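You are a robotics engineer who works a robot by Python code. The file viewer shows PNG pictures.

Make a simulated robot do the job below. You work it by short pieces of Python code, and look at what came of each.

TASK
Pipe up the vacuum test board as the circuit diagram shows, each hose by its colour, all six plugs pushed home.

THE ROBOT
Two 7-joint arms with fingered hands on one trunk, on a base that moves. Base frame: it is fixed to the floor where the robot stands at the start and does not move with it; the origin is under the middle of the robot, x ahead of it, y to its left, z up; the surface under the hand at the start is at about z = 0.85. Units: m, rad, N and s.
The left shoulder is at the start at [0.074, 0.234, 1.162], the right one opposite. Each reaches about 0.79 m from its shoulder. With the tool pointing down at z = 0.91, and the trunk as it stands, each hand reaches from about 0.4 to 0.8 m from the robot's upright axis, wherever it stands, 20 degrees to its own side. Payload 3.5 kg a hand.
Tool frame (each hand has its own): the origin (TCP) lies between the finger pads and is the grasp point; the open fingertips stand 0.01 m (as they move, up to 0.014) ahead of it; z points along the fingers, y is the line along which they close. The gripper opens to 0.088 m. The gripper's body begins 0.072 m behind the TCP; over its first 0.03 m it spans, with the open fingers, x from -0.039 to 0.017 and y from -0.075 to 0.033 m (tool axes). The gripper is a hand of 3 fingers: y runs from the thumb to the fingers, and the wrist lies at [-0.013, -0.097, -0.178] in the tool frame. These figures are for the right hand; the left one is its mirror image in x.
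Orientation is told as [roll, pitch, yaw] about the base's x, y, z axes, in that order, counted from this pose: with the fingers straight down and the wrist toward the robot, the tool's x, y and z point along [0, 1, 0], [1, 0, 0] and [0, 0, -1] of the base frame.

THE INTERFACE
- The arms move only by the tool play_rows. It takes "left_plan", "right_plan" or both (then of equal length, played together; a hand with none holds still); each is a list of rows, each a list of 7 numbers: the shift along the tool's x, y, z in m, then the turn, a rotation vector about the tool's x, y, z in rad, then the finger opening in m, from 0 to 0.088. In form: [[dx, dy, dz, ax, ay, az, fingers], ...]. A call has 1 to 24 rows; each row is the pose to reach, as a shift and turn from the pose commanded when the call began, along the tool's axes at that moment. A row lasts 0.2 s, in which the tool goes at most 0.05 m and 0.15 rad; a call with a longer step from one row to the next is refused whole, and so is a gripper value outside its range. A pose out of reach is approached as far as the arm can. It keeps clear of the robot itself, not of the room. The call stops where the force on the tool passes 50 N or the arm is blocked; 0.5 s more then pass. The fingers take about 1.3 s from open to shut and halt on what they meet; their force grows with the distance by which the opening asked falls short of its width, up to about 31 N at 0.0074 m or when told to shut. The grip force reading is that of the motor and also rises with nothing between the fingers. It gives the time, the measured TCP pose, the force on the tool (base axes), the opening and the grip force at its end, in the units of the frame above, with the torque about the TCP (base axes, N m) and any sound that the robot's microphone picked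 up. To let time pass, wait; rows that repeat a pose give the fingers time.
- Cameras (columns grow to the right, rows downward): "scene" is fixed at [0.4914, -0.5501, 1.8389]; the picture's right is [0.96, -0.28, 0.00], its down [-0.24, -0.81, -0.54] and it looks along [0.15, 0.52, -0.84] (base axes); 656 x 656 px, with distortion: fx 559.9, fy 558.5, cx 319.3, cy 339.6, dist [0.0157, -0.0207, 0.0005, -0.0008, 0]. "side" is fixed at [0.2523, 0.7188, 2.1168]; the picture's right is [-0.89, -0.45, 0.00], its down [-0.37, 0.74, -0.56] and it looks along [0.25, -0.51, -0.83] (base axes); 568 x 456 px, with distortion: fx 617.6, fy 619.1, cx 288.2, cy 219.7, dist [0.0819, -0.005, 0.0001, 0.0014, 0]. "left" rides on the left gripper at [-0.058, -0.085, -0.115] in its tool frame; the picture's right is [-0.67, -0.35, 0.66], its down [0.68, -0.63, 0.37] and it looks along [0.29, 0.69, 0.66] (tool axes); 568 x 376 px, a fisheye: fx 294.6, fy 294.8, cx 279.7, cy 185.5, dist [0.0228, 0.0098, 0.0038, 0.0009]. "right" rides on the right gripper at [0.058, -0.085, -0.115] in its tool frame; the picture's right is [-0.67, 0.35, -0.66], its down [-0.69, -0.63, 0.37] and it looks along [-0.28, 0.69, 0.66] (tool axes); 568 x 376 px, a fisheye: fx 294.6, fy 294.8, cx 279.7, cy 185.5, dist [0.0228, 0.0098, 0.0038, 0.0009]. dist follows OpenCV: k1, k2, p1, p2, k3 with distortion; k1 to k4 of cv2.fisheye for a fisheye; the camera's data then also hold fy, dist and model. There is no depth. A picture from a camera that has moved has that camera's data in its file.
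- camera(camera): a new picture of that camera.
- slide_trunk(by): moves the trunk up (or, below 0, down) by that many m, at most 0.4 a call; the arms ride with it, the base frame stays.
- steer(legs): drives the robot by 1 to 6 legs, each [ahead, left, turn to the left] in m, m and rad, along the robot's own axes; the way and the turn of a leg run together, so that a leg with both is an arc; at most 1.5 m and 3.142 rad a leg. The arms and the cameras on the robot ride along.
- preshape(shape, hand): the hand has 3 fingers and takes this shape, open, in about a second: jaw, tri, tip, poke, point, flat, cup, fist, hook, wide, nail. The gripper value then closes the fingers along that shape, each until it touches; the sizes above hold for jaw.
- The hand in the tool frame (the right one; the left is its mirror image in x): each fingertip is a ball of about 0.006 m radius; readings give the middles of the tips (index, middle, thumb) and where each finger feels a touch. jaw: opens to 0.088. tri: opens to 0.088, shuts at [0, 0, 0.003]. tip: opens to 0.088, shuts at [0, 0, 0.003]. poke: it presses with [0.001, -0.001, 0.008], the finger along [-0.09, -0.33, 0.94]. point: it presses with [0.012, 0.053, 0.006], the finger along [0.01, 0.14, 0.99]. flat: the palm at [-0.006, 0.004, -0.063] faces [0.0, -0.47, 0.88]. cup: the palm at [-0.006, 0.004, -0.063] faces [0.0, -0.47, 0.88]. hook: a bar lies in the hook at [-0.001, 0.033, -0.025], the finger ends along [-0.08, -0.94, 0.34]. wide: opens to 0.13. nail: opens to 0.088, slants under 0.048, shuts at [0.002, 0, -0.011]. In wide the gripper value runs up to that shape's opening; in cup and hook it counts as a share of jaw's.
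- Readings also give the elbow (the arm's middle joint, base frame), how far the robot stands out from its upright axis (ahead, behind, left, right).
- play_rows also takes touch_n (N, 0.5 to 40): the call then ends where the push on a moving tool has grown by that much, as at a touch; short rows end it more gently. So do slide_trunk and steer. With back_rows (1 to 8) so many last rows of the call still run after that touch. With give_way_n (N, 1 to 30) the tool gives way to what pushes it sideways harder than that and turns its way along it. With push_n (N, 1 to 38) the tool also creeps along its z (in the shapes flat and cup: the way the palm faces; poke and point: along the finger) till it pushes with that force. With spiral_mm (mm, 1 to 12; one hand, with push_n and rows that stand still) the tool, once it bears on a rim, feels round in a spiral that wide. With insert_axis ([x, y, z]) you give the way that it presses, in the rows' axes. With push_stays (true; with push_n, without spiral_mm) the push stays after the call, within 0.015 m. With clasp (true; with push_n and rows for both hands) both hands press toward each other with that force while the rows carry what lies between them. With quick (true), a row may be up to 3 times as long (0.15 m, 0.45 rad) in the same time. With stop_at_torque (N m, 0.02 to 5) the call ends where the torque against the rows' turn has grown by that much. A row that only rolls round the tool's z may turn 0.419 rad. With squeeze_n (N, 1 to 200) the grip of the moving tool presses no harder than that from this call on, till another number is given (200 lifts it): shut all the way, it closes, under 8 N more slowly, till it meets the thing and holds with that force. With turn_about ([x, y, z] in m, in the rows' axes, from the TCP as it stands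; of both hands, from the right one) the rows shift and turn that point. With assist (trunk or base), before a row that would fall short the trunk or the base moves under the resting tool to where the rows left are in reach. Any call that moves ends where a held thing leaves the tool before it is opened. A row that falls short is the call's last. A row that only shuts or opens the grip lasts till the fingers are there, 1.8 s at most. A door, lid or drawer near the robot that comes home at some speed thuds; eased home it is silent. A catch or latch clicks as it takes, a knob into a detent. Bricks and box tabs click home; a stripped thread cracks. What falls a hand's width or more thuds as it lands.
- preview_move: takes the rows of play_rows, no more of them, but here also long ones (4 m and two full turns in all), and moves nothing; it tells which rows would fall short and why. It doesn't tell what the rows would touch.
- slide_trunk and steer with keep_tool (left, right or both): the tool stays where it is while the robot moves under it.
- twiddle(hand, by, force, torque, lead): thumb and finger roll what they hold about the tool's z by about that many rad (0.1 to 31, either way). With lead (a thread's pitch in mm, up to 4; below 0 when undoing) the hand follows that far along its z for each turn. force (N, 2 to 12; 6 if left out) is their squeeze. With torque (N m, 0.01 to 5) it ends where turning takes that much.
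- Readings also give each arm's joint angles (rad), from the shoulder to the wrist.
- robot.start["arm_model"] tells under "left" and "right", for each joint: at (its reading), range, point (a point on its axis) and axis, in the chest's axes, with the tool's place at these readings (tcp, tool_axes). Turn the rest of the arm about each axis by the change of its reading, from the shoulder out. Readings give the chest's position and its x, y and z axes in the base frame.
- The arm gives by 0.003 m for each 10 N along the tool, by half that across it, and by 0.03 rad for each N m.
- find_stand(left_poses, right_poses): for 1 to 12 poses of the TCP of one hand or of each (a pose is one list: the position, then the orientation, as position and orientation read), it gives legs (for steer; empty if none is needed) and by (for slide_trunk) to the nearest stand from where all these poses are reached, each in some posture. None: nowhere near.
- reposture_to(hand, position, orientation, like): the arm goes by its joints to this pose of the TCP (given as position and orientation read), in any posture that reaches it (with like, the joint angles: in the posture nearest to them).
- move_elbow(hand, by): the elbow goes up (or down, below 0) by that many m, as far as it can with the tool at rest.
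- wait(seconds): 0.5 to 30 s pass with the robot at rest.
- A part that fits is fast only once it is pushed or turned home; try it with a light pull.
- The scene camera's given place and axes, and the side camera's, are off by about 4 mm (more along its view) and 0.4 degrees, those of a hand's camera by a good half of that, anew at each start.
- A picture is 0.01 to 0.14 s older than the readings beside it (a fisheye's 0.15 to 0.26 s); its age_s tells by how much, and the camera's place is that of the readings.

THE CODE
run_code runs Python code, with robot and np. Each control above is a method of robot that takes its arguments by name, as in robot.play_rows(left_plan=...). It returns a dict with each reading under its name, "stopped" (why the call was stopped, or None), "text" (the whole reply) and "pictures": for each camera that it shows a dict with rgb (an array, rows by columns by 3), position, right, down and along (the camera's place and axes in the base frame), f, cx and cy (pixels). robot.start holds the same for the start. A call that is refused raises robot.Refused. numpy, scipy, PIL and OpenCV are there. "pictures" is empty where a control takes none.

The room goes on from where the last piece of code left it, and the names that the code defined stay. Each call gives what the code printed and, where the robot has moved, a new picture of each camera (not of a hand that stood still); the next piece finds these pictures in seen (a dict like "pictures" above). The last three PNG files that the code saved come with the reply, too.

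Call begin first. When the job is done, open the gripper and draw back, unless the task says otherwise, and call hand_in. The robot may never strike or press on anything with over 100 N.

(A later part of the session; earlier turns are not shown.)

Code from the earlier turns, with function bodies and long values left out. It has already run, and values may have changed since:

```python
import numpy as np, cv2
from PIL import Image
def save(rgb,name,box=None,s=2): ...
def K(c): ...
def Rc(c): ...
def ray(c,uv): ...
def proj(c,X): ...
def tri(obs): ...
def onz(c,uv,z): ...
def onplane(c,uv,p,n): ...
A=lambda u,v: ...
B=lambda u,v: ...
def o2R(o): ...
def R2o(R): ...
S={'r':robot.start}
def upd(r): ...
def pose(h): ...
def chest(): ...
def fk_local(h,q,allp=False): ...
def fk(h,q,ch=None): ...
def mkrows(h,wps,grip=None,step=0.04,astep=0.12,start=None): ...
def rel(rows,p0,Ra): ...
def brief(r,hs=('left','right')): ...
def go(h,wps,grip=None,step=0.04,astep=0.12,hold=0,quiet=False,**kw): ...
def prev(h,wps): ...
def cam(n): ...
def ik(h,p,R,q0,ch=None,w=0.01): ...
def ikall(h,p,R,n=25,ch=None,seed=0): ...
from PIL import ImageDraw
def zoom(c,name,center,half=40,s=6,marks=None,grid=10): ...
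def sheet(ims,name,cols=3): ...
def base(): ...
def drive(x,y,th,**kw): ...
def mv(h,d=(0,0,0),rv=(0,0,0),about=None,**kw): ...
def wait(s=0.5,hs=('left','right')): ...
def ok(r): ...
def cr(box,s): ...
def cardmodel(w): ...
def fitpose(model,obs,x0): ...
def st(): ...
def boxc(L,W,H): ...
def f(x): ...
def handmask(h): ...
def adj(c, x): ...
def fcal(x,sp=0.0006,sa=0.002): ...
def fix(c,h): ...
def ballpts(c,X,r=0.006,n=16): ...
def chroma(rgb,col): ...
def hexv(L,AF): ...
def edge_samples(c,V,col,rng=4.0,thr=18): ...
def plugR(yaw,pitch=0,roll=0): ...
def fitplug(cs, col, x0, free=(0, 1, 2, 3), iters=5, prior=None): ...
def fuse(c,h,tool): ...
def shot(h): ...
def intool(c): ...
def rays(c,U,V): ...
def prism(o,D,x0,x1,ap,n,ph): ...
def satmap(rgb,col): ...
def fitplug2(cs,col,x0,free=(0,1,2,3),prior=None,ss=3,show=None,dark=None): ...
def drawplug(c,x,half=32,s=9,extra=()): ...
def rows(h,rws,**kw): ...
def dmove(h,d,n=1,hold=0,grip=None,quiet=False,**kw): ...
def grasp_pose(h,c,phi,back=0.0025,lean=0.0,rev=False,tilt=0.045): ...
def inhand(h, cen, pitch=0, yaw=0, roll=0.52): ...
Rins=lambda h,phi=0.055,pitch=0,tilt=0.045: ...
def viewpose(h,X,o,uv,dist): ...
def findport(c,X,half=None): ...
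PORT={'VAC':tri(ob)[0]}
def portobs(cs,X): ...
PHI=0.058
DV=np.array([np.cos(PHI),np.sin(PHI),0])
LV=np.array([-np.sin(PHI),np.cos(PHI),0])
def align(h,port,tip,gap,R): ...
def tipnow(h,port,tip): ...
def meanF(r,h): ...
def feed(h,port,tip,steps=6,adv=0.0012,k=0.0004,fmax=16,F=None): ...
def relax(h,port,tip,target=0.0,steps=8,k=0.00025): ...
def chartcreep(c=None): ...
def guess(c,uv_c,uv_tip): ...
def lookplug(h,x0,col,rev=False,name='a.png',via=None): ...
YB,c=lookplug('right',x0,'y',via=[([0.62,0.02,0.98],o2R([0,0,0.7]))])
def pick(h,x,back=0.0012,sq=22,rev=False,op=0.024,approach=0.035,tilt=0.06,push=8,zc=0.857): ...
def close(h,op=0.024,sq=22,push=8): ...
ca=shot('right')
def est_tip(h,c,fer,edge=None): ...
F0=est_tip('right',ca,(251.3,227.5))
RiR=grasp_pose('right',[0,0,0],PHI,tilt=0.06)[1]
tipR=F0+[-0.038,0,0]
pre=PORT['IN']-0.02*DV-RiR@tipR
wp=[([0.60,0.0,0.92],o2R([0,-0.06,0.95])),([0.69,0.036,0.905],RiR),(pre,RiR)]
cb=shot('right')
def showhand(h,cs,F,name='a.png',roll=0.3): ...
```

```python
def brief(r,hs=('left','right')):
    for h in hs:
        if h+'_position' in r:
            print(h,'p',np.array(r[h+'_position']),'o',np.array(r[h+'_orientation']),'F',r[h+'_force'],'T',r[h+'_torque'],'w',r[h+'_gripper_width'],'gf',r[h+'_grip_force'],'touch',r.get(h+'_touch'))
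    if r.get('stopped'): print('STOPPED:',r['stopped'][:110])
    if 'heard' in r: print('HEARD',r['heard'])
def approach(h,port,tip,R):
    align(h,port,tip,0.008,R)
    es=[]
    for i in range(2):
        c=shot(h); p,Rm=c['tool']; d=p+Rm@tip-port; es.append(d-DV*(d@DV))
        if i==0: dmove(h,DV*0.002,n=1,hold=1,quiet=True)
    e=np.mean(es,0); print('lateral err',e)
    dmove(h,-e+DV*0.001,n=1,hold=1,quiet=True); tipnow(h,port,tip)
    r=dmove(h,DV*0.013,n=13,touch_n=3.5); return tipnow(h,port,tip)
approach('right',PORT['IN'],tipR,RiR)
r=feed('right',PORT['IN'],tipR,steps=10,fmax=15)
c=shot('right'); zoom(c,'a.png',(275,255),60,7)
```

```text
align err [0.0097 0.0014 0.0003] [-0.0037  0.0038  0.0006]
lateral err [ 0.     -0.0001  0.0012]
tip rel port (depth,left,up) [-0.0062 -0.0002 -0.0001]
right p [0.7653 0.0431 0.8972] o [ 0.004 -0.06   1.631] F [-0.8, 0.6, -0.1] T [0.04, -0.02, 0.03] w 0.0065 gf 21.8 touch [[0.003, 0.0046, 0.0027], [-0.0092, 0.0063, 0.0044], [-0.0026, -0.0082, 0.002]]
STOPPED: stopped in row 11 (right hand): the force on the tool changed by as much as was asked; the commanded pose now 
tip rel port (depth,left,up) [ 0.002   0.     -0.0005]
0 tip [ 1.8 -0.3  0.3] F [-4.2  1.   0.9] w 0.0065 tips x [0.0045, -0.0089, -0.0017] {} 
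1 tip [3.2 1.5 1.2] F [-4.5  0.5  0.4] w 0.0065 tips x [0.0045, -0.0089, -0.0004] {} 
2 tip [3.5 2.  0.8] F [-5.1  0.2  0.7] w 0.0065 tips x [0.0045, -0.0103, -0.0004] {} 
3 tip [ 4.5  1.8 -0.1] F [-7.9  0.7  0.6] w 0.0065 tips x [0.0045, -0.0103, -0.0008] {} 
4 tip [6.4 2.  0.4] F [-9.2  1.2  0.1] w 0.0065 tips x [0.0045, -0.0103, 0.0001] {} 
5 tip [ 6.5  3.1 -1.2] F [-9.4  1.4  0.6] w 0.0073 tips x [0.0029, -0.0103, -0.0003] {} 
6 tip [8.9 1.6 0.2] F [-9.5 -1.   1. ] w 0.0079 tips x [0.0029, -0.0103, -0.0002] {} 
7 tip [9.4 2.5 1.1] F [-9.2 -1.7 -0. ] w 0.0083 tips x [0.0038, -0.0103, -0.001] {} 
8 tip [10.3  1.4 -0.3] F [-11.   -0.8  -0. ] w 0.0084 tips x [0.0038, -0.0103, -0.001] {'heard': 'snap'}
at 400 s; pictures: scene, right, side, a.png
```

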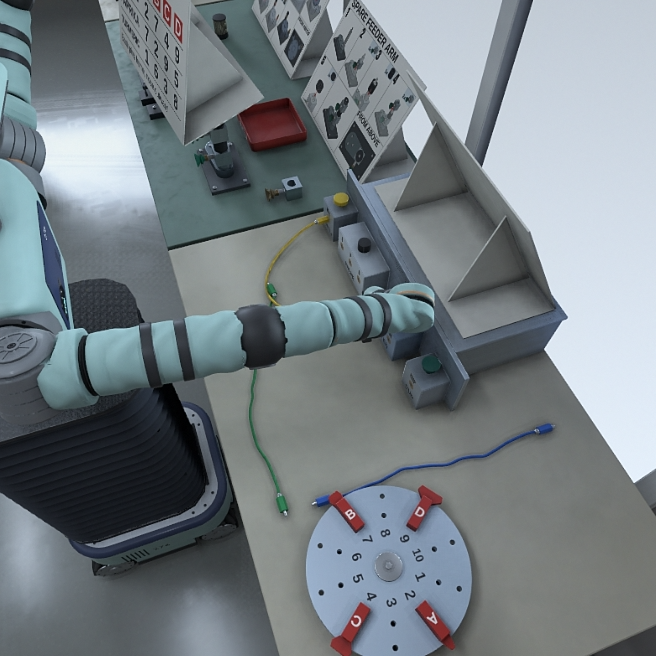

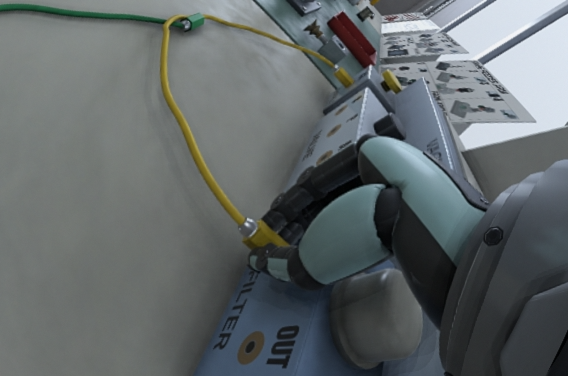

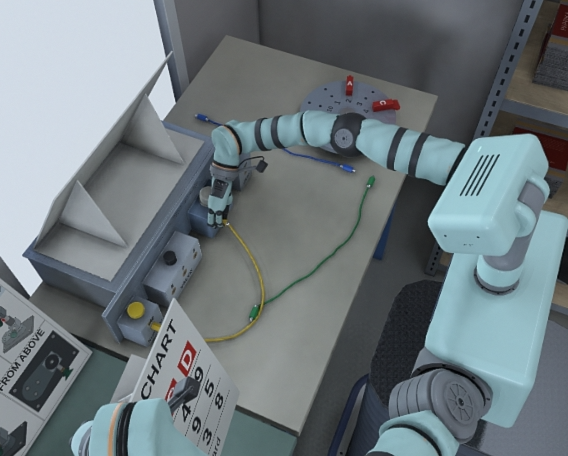

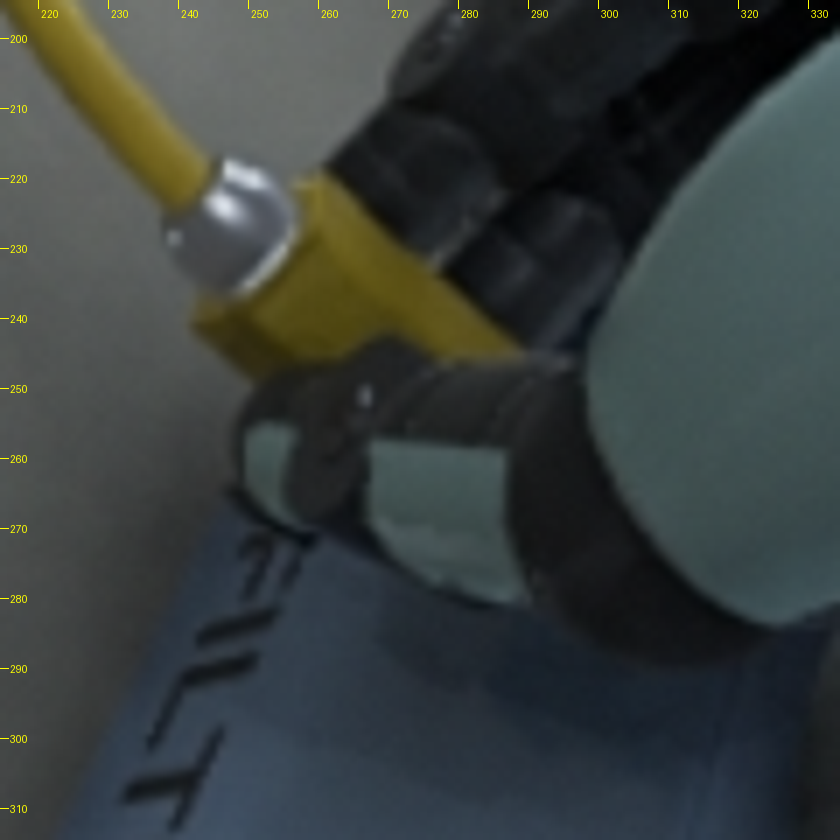

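```python
def relax(h,port,tip,target=0.0,steps=8,k=0.0003,F=None):
    if F is None: F=meanF(wait(0.5,()),h)
    for i in range(steps):
        e=F-DV*target
        if abs(e@DV)<1.3 and np.linalg.norm(e)<2.5: break
        d=DV*np.clip(k*(e@DV),-0.002,0.002)+0.00015*(e-DV*(e@DV))
        r=dmove(h,d,n=1,hold=3,quiet=True); F=meanF(r,h); p,R=pose(h); q=p+R@tip-port
        print(' r',i,'tip',np.round(np.array([q@DV,q@LV,q[2]])*1000,1),'F',np.round([F@DV,F@LV,F[2]],1),r.get('heard',''))
    return F
def finish(h,name,tip,col,op=0.028):
    port=PORT[name]
    r=feed(h,port,tip,steps=5,adv=0.001,fmax=15.5)
    F=relax(h,port,tip,target=4.0,steps=9,F=meanF(r,h))
    F=relax(h,port,tip,target=0.0,steps=3,F=F)
    r=dmove(h,[0,0,0],grip=op,hold=4)
    r=ok(dmove(h,np.array([0,0,0.05])-0.008*DV,n=5))
def inspect(h,name,fn='a.png'):
    port=PORT[name]; sg=1 if h=='left' else -1; cs=[]
    for d,yaw in (([0.0,0.08,0.075],1.3),([-0.04,0.085,0.05],0.7)):
        ok(go(h,(port+DV*d[0]+LV*sg*d[1]+[0,0,d[2]],o2R([0,0,-sg*yaw])),step=0.025,hold=1,quiet=True)); cs.append(shot(h))
    x0=np.array(list(port-0.0133*DV)+[PHI,0,0.3,0.0255,0.0138])
    sheet([drawplug(c,x0,32,9,[proj(c,port)]) for c in cs]+[zoom(c,None,proj(c,x0[:3]),32,9) for c in cs],fn,2); return cs
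finish('right','IN',tipR,'y')
cs=inspect('right','IN'); chartcreep(); st()
```

```text
0 tip [10.2  1.1 -0.3] F [-10.5  -0.8   0.3] w 0.0083 tips x [0.0038, -0.0103, -0.001] {} 
1 tip [10.7  0.5  0.3] F [-12.4   0.1  -0.4] w 0.0084 tips x [0.0038, -0.0103, -0.001] {} 
2 tip [13.3  0.7  0.7] F [-14.4   0.6  -0.5] w 0.0087 tips x [0.0036, -0.0073, 0.0008] {} 
3 tip [13.9  1.2  1.4] F [-13.2   0.7   0.2] w 0.0083 tips x [0.0046, -0.008, 0.0017] {} 
4 tip [14.2  1.3  1.5] F [-16.3  -1.3   0.5] w 0.0083 tips x [0.0046, -0.008, 0.0017] {} 
 r 0 tip [13.7  1.4  1.5] F [-11.5  -1.7   0. ] 
 r 1 tip [12.7  1.   0.8] F [-7.3  0.4 -0.1] 
 r 2 tip [11.4 -0.8  1.1] F [-3.3 -0.7 -0.2] 
 r 3 tip [10.6 -0.1  1.7] F [ 2.4 -1.7 -0.7] 
 r 4 tip [10.4 -0.3  1.8] F [ 2.6 -0.9 -0.7] 
 r 5 tip [10.4 -0.2  1.8] F [ 3.1 -0.3 -0.9] 
 r 0 tip [10.6 -0.3  1.3] F [ 1.5 -0.1  1.2] 
 r 1 tip [10.6 -0.2  1.2] F [1.7 0.7 1.4] 
 r 2 tip [10.9 -0.3  1.4] F [-1.3  1.2  0.3] 
right p [0.7745 0.0448 0.8985] o [ 0.005 -0.06   1.63 ] F [-0.7, -0.5, -0.4] T [-0.01, -0.01, 0.03] w 0.0288 gf 0.1 touch None
right p [0.7653 0.0435 0.9497] o [ 0.005 -0.06   1.63 ] F [-0.2, -0.2, -0.5] T [-0.02, 0.0, 0.01] w 0.0288 gf 0.1 touch None
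chart shift px [(1, 0), (-1, -1), (-3, -4), (-6, -4), (-3, 0)] [[-0.0037, 0.0039, 0.0033], [0.0096, 0.0025, 0.0028], [0.0004, -0.0057, 0.0018]] [0.5177, 0.6405, 1.3476]
base [0.148  0.1302 0.053 ] chest [0.1561, 0.1318, 1.1699] out [0.647, 0.235, 0.567, 0.417] rightmost y -0.287
  left [0.5177 0.6405 1.3476] [-0.003  0.166  0.118] elb [0.2537, 0.6301, 1.3313] q [2.288, 1.705, -1.349, 1.255, 2.67, -2.463, 1.094]
  right [ 0.7559 -0.0425  0.9437] [-0.001 -0.001  0.699] elb [0.4809, -0.2004, 1.3103] q [2.079, 0.897, -2.496, 1.52, -0.126, 0.223, 2.208]
at 421 s; pictures: scene, right, side, a.png
```

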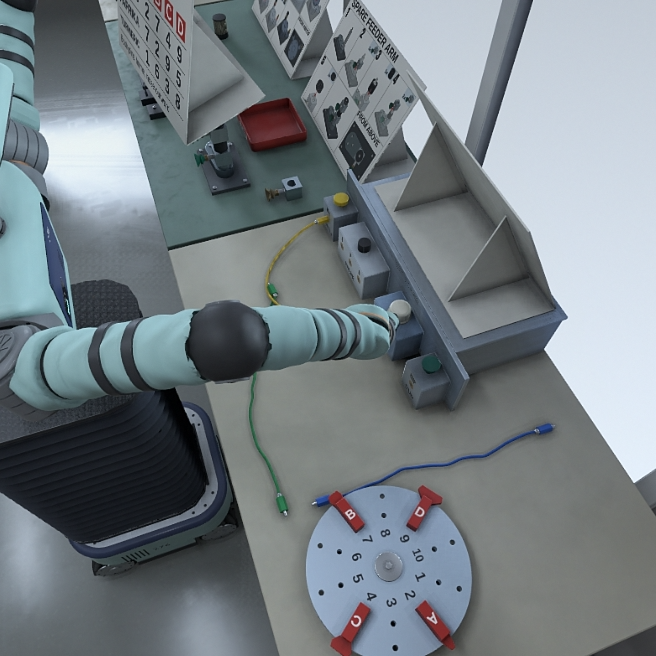

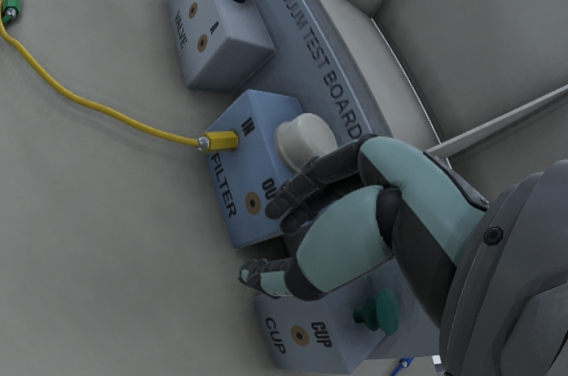

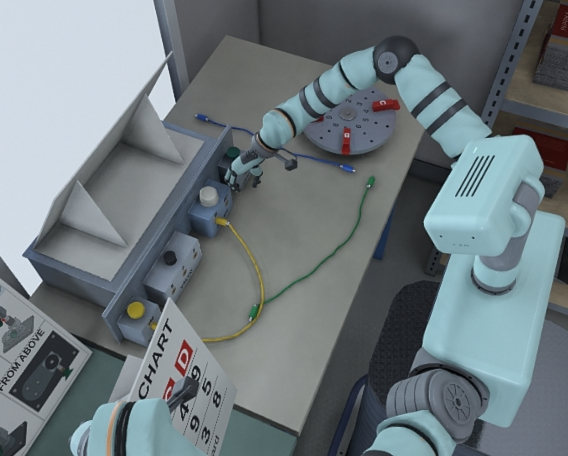

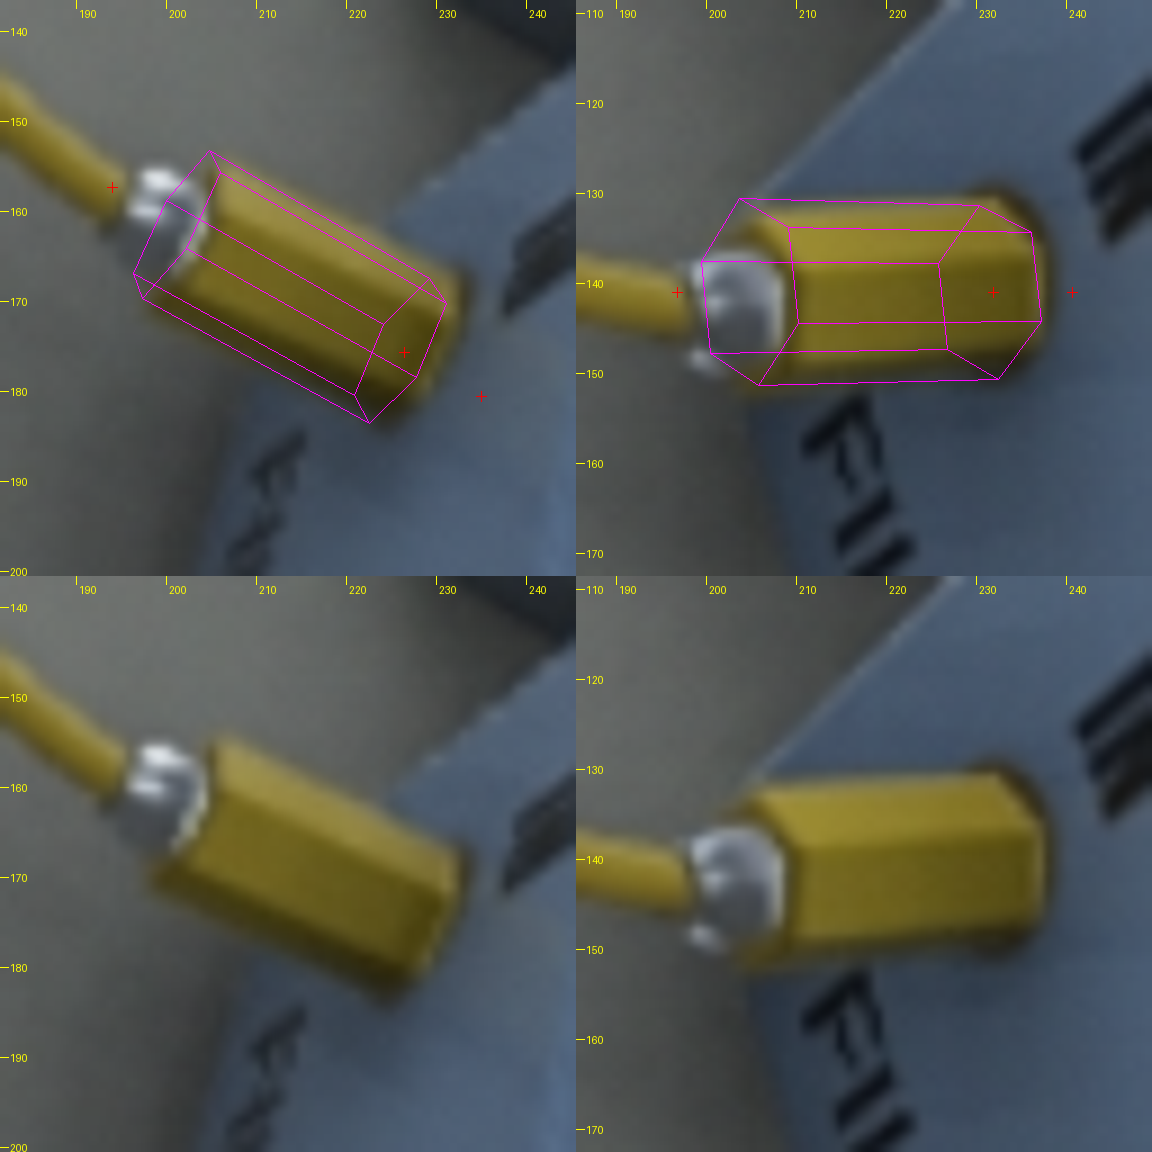

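```python
prev('right',[([0.68,0.0,0.98],o2R([0,0,1.2])),([0.655,0.16,0.94],o2R([0,0,1.6]))])
ok(go('right',[([0.68,0.0,0.98],o2R([0,0,1.2])),([0.655,0.16,0.94],o2R([0,0,1.6]))],step=0.03,hold=1)); st()
c=shot('right'); save(c['rgb'],'a.png',(0,0,400,376),2.8); chartcreep()
def topview(c,x0,x1,y0,y1,z=0.853,res=0.0005,name=None,grid=0.05):
    xs=np.arange(x1,x0,-res);ys=np.arange(y1,y0,-res); Y,X=np.meshgrid(ys,xs)
    uv=proj(c,np.stack([X,Y,np.full(X.shape,z)],-1).reshape(-1,3)).reshape(X.shape+(2,)).astype(np.float32)
    im=Image.fromarray(cv2.remap(c['rgb'],uv[...,0],uv[...,1],cv2.INTER_CUBIC)); d=ImageDraw.Draw(im)
    for x in np.arange(np.ceil(x0/grid)*grid,x1,grid):
        for y in np.arange(np.ceil(y0/grid)*grid,y1,grid):
            u,v=(y1-y)/res,(x1-x)/res; d.line([(u-3,v),(u+3,v)],fill=(255,0,0)); d.line([(u,v-3),(u,v+3)],fill=(255,0,0))
        d.text((2,(x1-x)/res-5),'%.2f'%x,fill=(255,255,0))
    for y in np.arange(np.ceil(y0/grid)*grid,y1,grid): d.text(((y1-y)/res-10,2),'%.2f'%y,fill=(255,255,0))
    if name: im.save(name)
    return im
topview(c,0.48,0.78,0.0,0.38,z=0.855,res=0.0004,name='b.png')
```

```text
every row is in reach
right fingertips at the last pose, as now bent (base frame): [[0.65, 0.18, 0.937], [0.664, 0.181, 0.936], [0.656, 0.14, 0.938]]
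right p [0.655  0.1605 0.9391] o [0.006 0.003 1.601] F [-0.2, -0.2, -0.1] T [-0.01, 0.02, 0.0] w 0.0288 gf 0.0 touch None
base [0.148  0.1302 0.053 ] chest [0.1568, 0.1323, 1.1707] out [0.572, 0.235, 0.567, 0.338] rightmost y -0.208
  left [0.5176 0.6403 1.3478] [-0.003  0.166  0.118] elb [0.2526, 0.629, 1.3301] q [2.29, 1.705, -1.349, 1.258, 2.672, -2.464, 1.1]
  right [0.655  0.1605 0.9391] [0.006 0.003 1.601] elb [0.5138, -0.1163, 1.2816] q [1.99, 0.614, -2.138, 1.461, -0.342, 0.593, 1.723]
chart shift px [(1, 1), (0, 0), (-1, 0), (-1, -1), (-1, 1)] [[-0.005, 0.0029, 0.0026], [0.0088, 0.002, 0.003], [0.0004, -0.0057, 0.0018]] [0.5176, 0.6403, 1.3478]
at 424 s; pictures: scene, right, side, a.png, b.png
```

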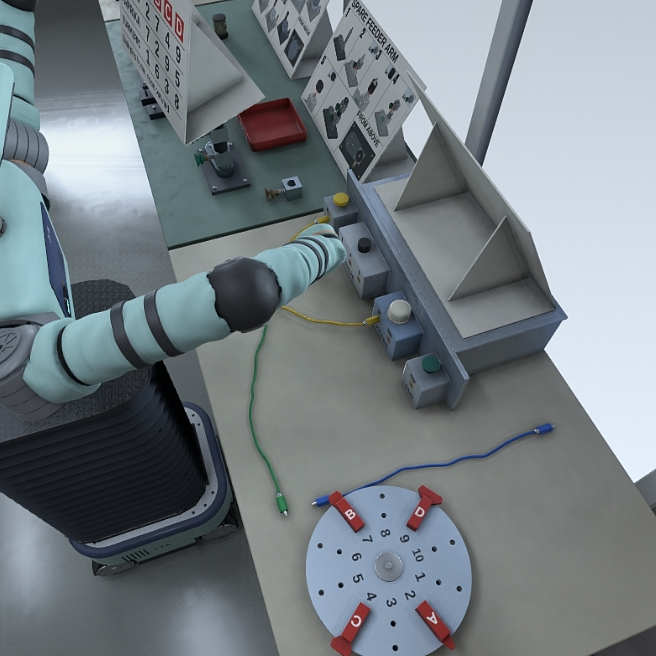

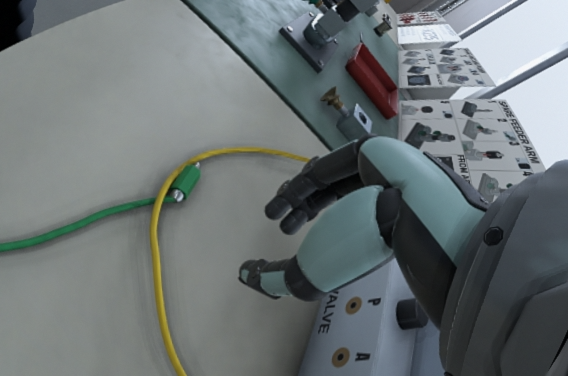

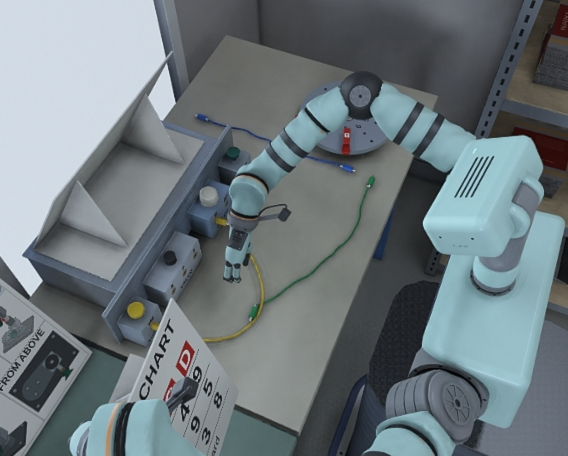

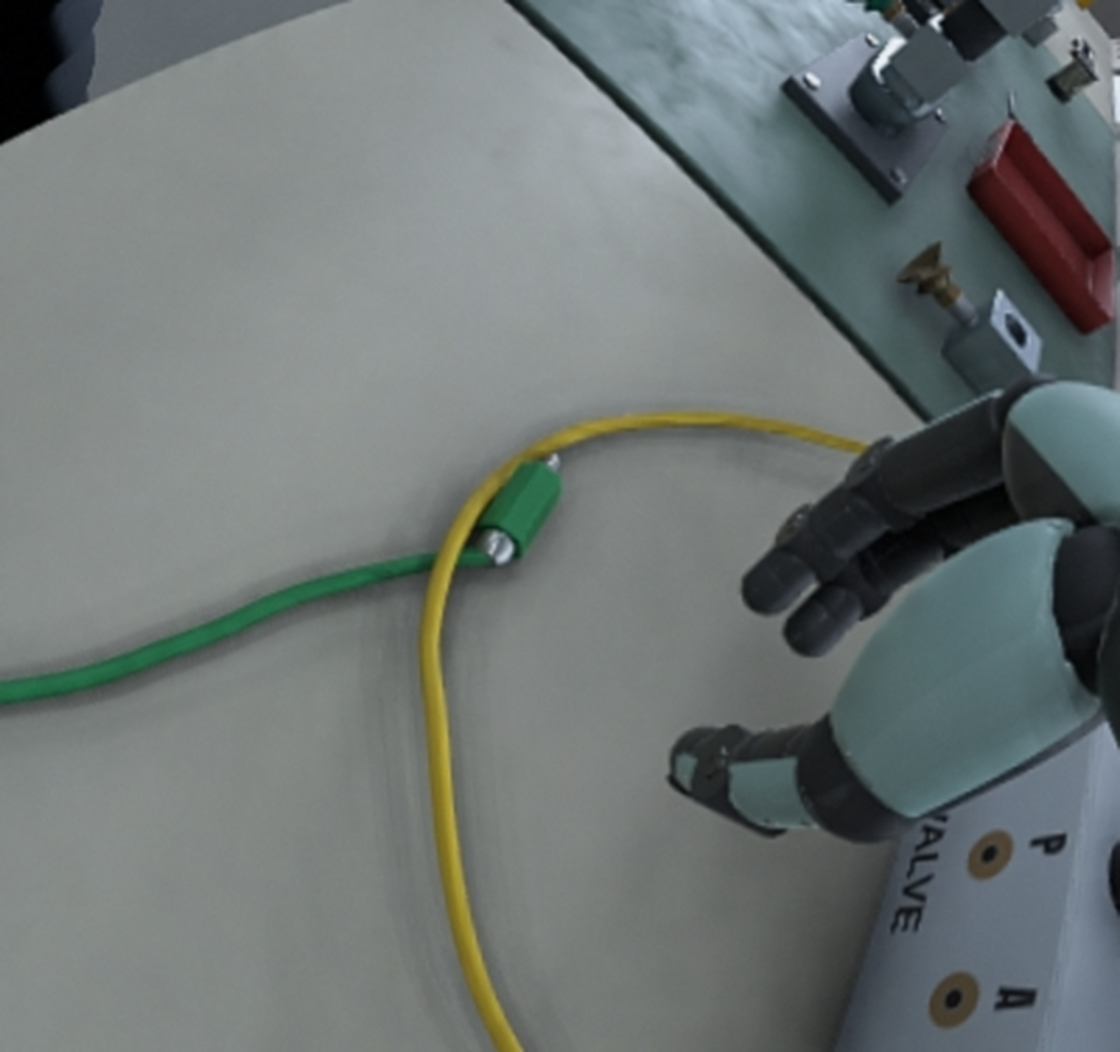

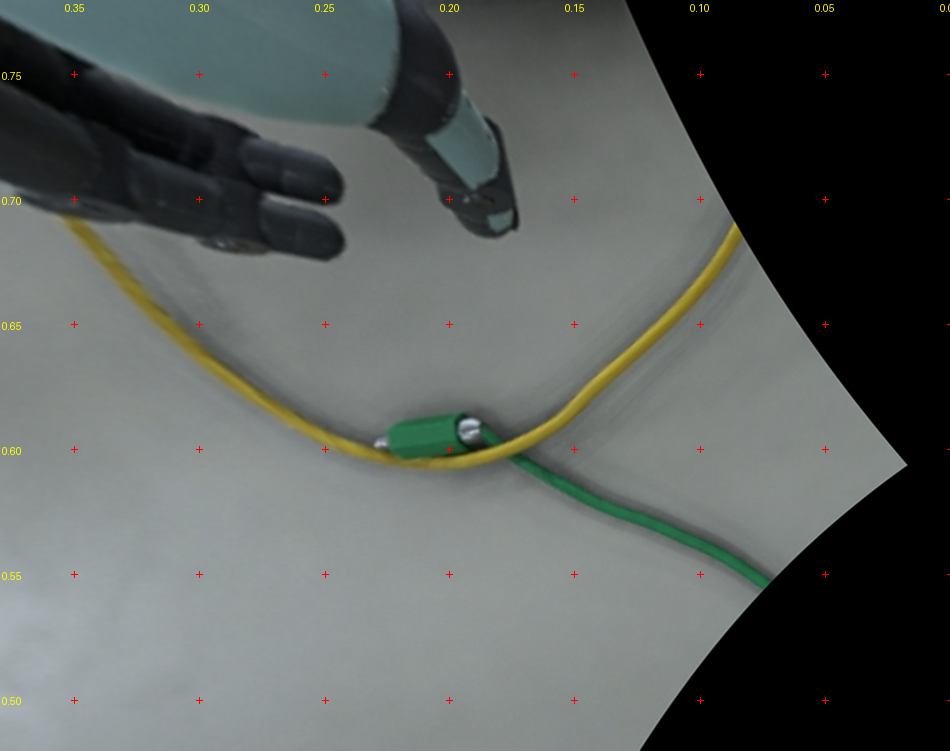

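```python
x0=guess(seen['scene'],(281,503),(285,516))+[0.0,0.002,0,0]; print(x0)
pg,Rg=grasp_pose('right',x0[:3],x0[3]); via=[([0.60,0.0,0.98],o2R([0,0,0.9])),([0.54,-0.2,0.97],o2R([0,0,0.3]))]
r=prev('right',via+[(pg+[0,0,0.05],Rg),(pg,Rg)]); assert 'every row' in r['text']
GB,c=lookplug('right',x0,'g',via=via); st()
```

```text
[ 0.5082 -0.2549  0.857  -1.5256]
every row is in reach
right fingertips at the last pose, as now bent (base frame): [[0.527, -0.244, 0.857], [0.528, -0.258, 0.856], [0.486, -0.25, 0.856]]
err [-0.0004 -0.0002 -0.0002] [ 0.002  -0.0079 -0.0022] [-0.236, 0.728, 0.482, 2.295, -2.777, 1.623, 2.803] [0.1496, -0.3213, 0.9591]
plug [ 0.5084 -0.2568  0.857  -1.5094] 0.04
base [0.148  0.1302 0.053 ] chest [0.1551, 0.1304, 1.1692] out [0.444, 0.235, 0.565, 0.521] rightmost y -0.391
  left [0.5173 0.6398 1.3484] [-0.003  0.166  0.118] elb [0.256, 0.6308, 1.3308] q [2.283, 1.698, -1.342, 1.246, 2.67, -2.466, 1.094]
  right [ 0.5186 -0.2721  0.9008] [ 0.008 -0.047  0.043] elb [0.1496, -0.3213, 0.9591] q [-0.236, 0.728, 0.482, 2.295, -2.777, 1.623, 2.803]
at 430 s; pictures: scene, right, side, a.png
```

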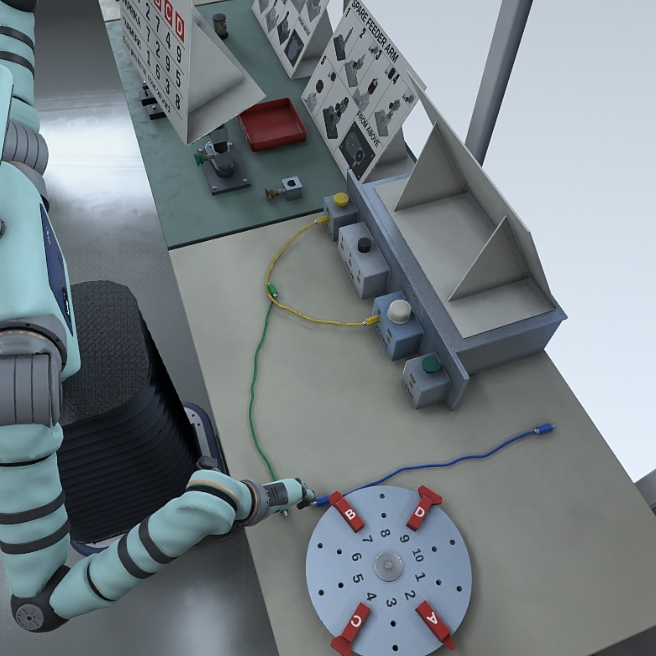

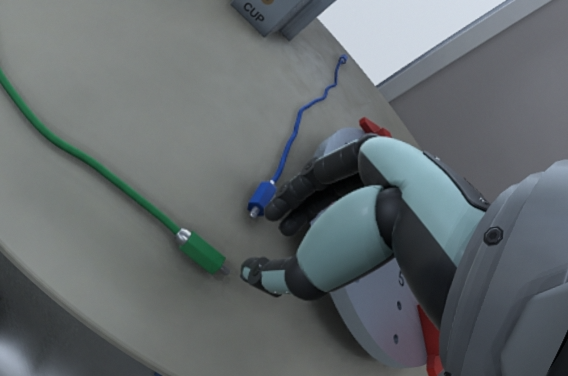

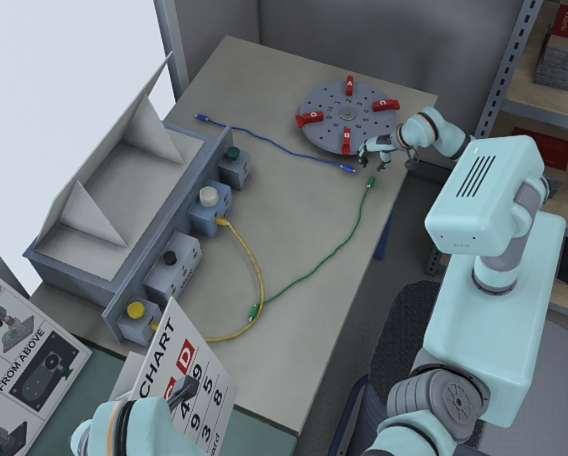

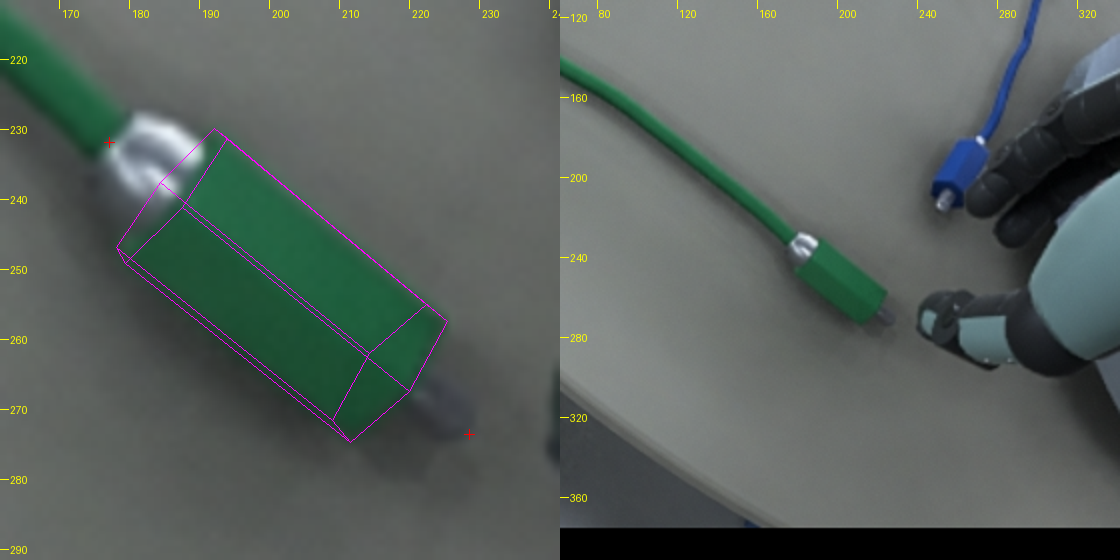

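```python
ok(dmove('right',[0.02,0.03,0.14],n=5,quiet=True)); st()
p,R=pose('right')
for m,q,e in ikall('right',[0.55,-0.2,1.05],o2R([0,0,0.3]),n=16)[:8]: print('  ',round(m,2),q,e)
r=ok(upd(robot.reposture_to(hand='right',position=[0.55,-0.2,1.05],orientation=[0,0,0.3],like=[1.2,1.7,-1.1,2.3,1.6,-1.0,0.8]))); st(); chartcreep()
```

```text
base [0.148  0.1302 0.053 ] chest [0.1554, 0.1303, 1.1692] out [0.444, 0.235, 0.565, 0.588] rightmost y -0.458
  left [0.5172 0.6397 1.3485] [-0.003  0.166  0.118] elb [0.2576, 0.6296, 1.3301] q [2.285, 1.7, -1.342, 1.246, 2.672, -2.468, 1.096]
  right [ 0.5371 -0.2431  1.0399] [ 0.008 -0.047  0.043] elb [0.2394, -0.3763, 1.0353] q [0.031, 1.084, 0.579, 2.363, -2.663, 2.007, 2.964]
   0.25 [-0.3757  1.6837  0.6333  2.2675  1.8148 -1.1961  0.817 ] [ 0.2264 -0.4057  1.2124]
   0.23 [-0.0468  1.4934  0.4368  2.2872  1.8444 -1.4763  0.8886] [ 0.2402 -0.4079  1.1516]
   0.21 [ 0.1937  1.1853  0.4034  2.3025  1.9232 -1.9325  1.0155] [ 0.2737 -0.3852  1.065 ]
   0.17 [ 0.5165  2.2406 -0.5464  2.3224 -1.561   0.5731 -2.8328] [ 0.223  -0.3518  1.3441]
   0.16 [ 2.0902 -0.098   1.9765  2.3553 -0.4372 -2.1537 -1.2892] [0.4826 0.0438 1.2618]
   0.15 [ 1.8126 -0.174   1.712   2.3605  0.0434 -2.653  -0.8001] [0.494  0.0412 1.1827]
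   0.15 [ 1.7968 -0.176   1.6967  2.3607  0.9444  2.6897  0.1015] [0.4943 0.0404 1.1784]
   0.15 [ 0.9586  2.1175 -0.9047  2.3454 -1.7297  0.7707 -2.8507] [ 0.2198 -0.3761  1.3051]
base [0.148  0.1302 0.053 ] chest [0.1554, 0.1309, 1.1712] out [0.444, 0.235, 0.566, 0.587] rightmost y -0.457
  left [0.5175 0.6398 1.3483] [-0.003  0.166  0.118] elb [0.253, 0.6315, 1.328] q [2.267, 1.702, -1.33, 1.253, 2.667, -2.461, 1.093]
  right [ 0.5505 -0.1996  1.0482] [ 0.001 -0.001  0.303] elb [0.215, -0.3793, 1.3044] q [1.073, 2.115, -1.021, 2.358, 1.798, -0.782, 0.688]
chart shift px [(2, 0), (0, -1), (-2, -3), (-4, -4), (-2, 0)] [[-0.0044, 0.0038, 0.003], [0.0088, 0.002, 0.003], [0.0004, -0.0057, 0.0018]] [0.5175, 0.6398, 1.3483]
at 436 s; pictures: scene, right, side
```

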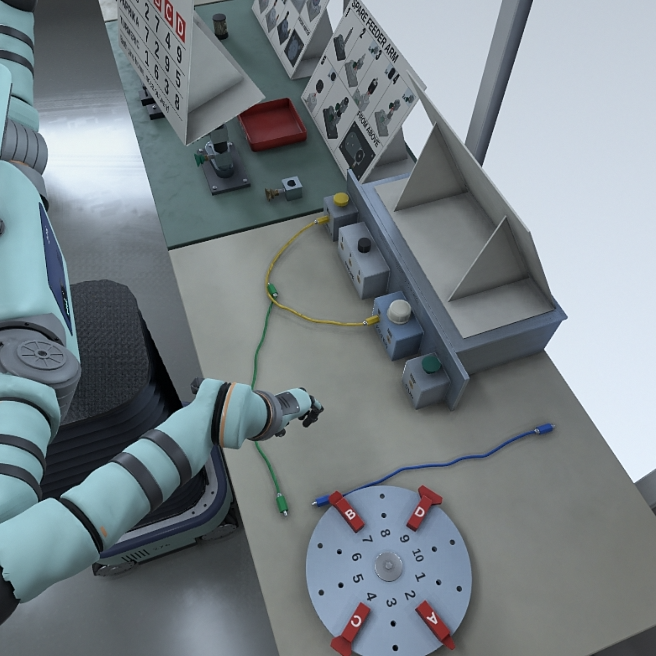

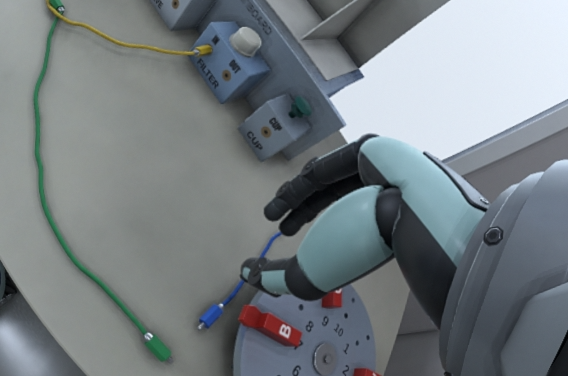

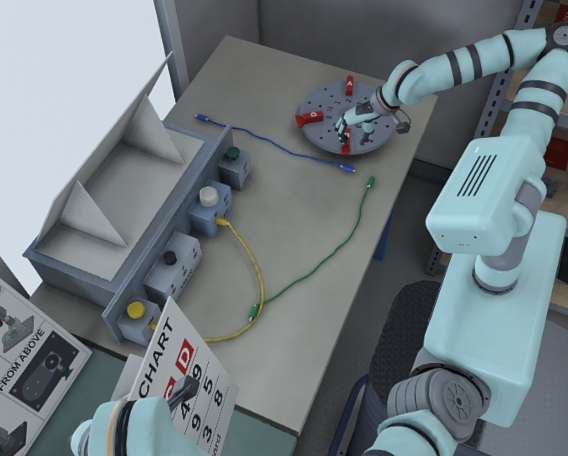

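```python
GB,c=lookplug('right',GB,'g'); st()
r=pick('right',GB)
ca=shot('right'); zoom(ca,'b.png',(265,240),45,8); st()
```

```text
err [-0.0009  0.0005  0.0003] [-0.003   0.003   0.0006] [0.969, 2.04, -1.573, 2.327, 0.475, -0.463, 1.597] [0.2324, -0.388, 1.2772]
plug [ 0.509  -0.2562  0.857  -1.5094] 0.062
base [0.148  0.1302 0.053 ] chest [0.155, 0.1308, 1.1712] out [0.443, 0.235, 0.566, 0.591] rightmost y -0.461
  left [0.5169 0.6396 1.3487] [-0.003  0.166  0.118] elb [0.253, 0.6315, 1.328] q [2.267, 1.703, -1.33, 1.253, 2.667, -2.461, 1.093]
  right [ 0.5186 -0.2732  0.9013] [-0.003 -0.042  0.062] elb [0.2324, -0.388, 1.2772] q [0.969, 2.04, -1.573, 2.327, 0.475, -0.463, 1.597]
pre err [ 0.0002  0.0006 -0.0008]
touch z [ 0.5093 -0.2532  0.8606] True [None, None, [0.0032, -0.0209, 0.0096]]
pressed [0.7, -0.5, 8.0] [None, None, [0.0031, -0.021, 0.0101]]
right p [ 0.5087 -0.2519  0.8608] o [-0.004 -0.061  0.058] F [-0.1, -0.7, 9.0] T [0.0, 0.04, -0.04] w 0.0071 gf 22.3 touch [[0.009, 0.0054, 0.0049], [-0.0111, 0.0059, 0.0041], [0.0006, -0.0102, 0.0028]]
[[0.0092, 0.0072, 0.0026], [-0.0102, 0.0086, 0.0041], [0.0002, -0.0133, 0.0022]]
base [0.148  0.1302 0.053 ] chest [0.1544, 0.1313, 1.1721] out [0.443, 0.235, 0.567, 0.6] rightmost y -0.47
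  left [0.5168 0.6406 1.348 ] [-0.003  0.166  0.118] elb [0.2559, 0.6277, 1.3281] q [2.265, 1.702, -1.33, 1.251, 2.665, -2.459, 1.093]
  right [ 0.5087 -0.2519  0.8608] [-0.004 -0.061  0.058] elb [0.2586, -0.3966, 1.251] q [0.923, 1.913, -1.658, 2.339, 0.136, -0.604, 1.953]
at 448 s; pictures: scene, right, side, a.png, b.png
```

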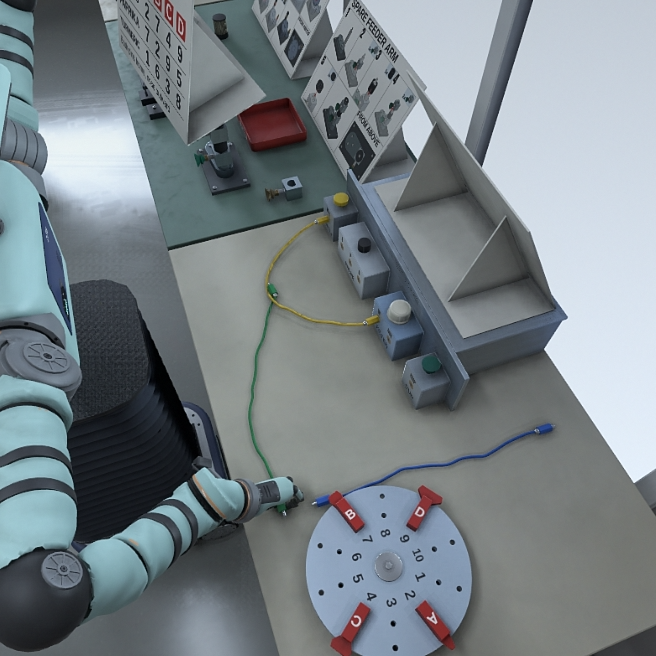

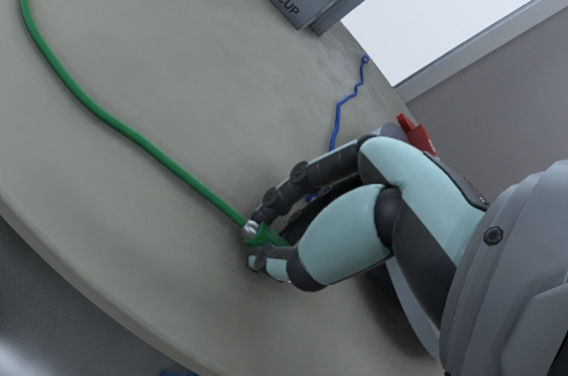

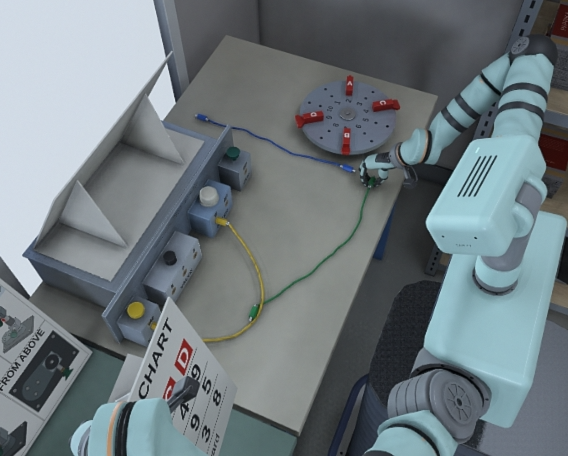

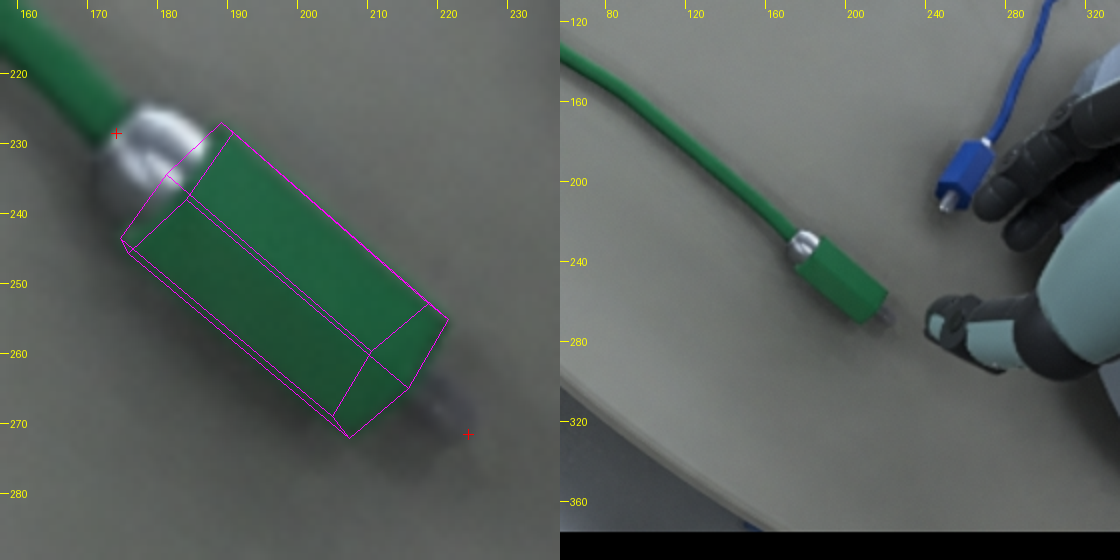

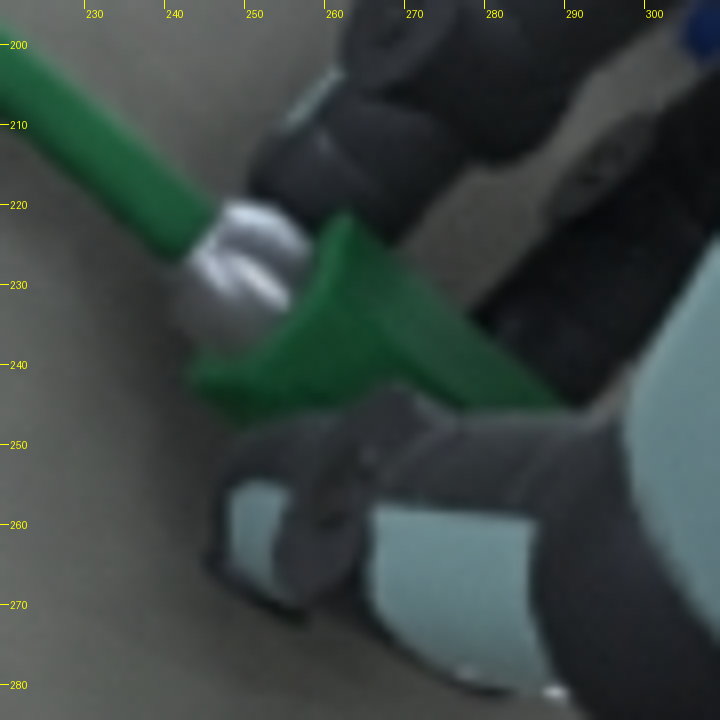

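```python
r=rows('right',[[0,0,-0.002,0,0,0,0.028]]*4); print(r['right_fingertips'])
r=rows('right',[[-0.001,0,0,0,0,0,0.024]]*3); print(r['right_fingertips'])
c0=shot('right')
r=close('right')
ca=shot('right'); sheet([zoom(c0,None,(265,240),45,7),zoom(ca,None,(265,240),45,7)],'b.png')
```

```text
[[0.0074, 0.02, 0.0031], [-0.0081, 0.0215, 0.0034], [0.0001, -0.0228, 0.0022]]
[[0.0048, 0.0198, 0.0045], [-0.0085, 0.0186, 0.0044], [-0.0005, -0.0186, 0.0022]]
pressed [0.6, -0.1, 9.6] [None, None, [0.0033, -0.0209, 0.0098]]
right p [ 0.5086 -0.2529  0.8608] o [-0.004 -0.063  0.064] F [0.8, 1.7, 8.0] T [0.0, -0.05, 0.03] w 0.0095 gf 5.3 touch [[0.0045, 0.0054, 0.0052], [-0.0094, 0.007, 0.0051], [-0.0007, -0.0097, 0.0047]]
[[0.0056, 0.0093, 0.0043], [-0.0088, 0.0105, 0.0029], [-0.0009, -0.014, 0.003]]
at 453 s; pictures: scene, side, b.png
```

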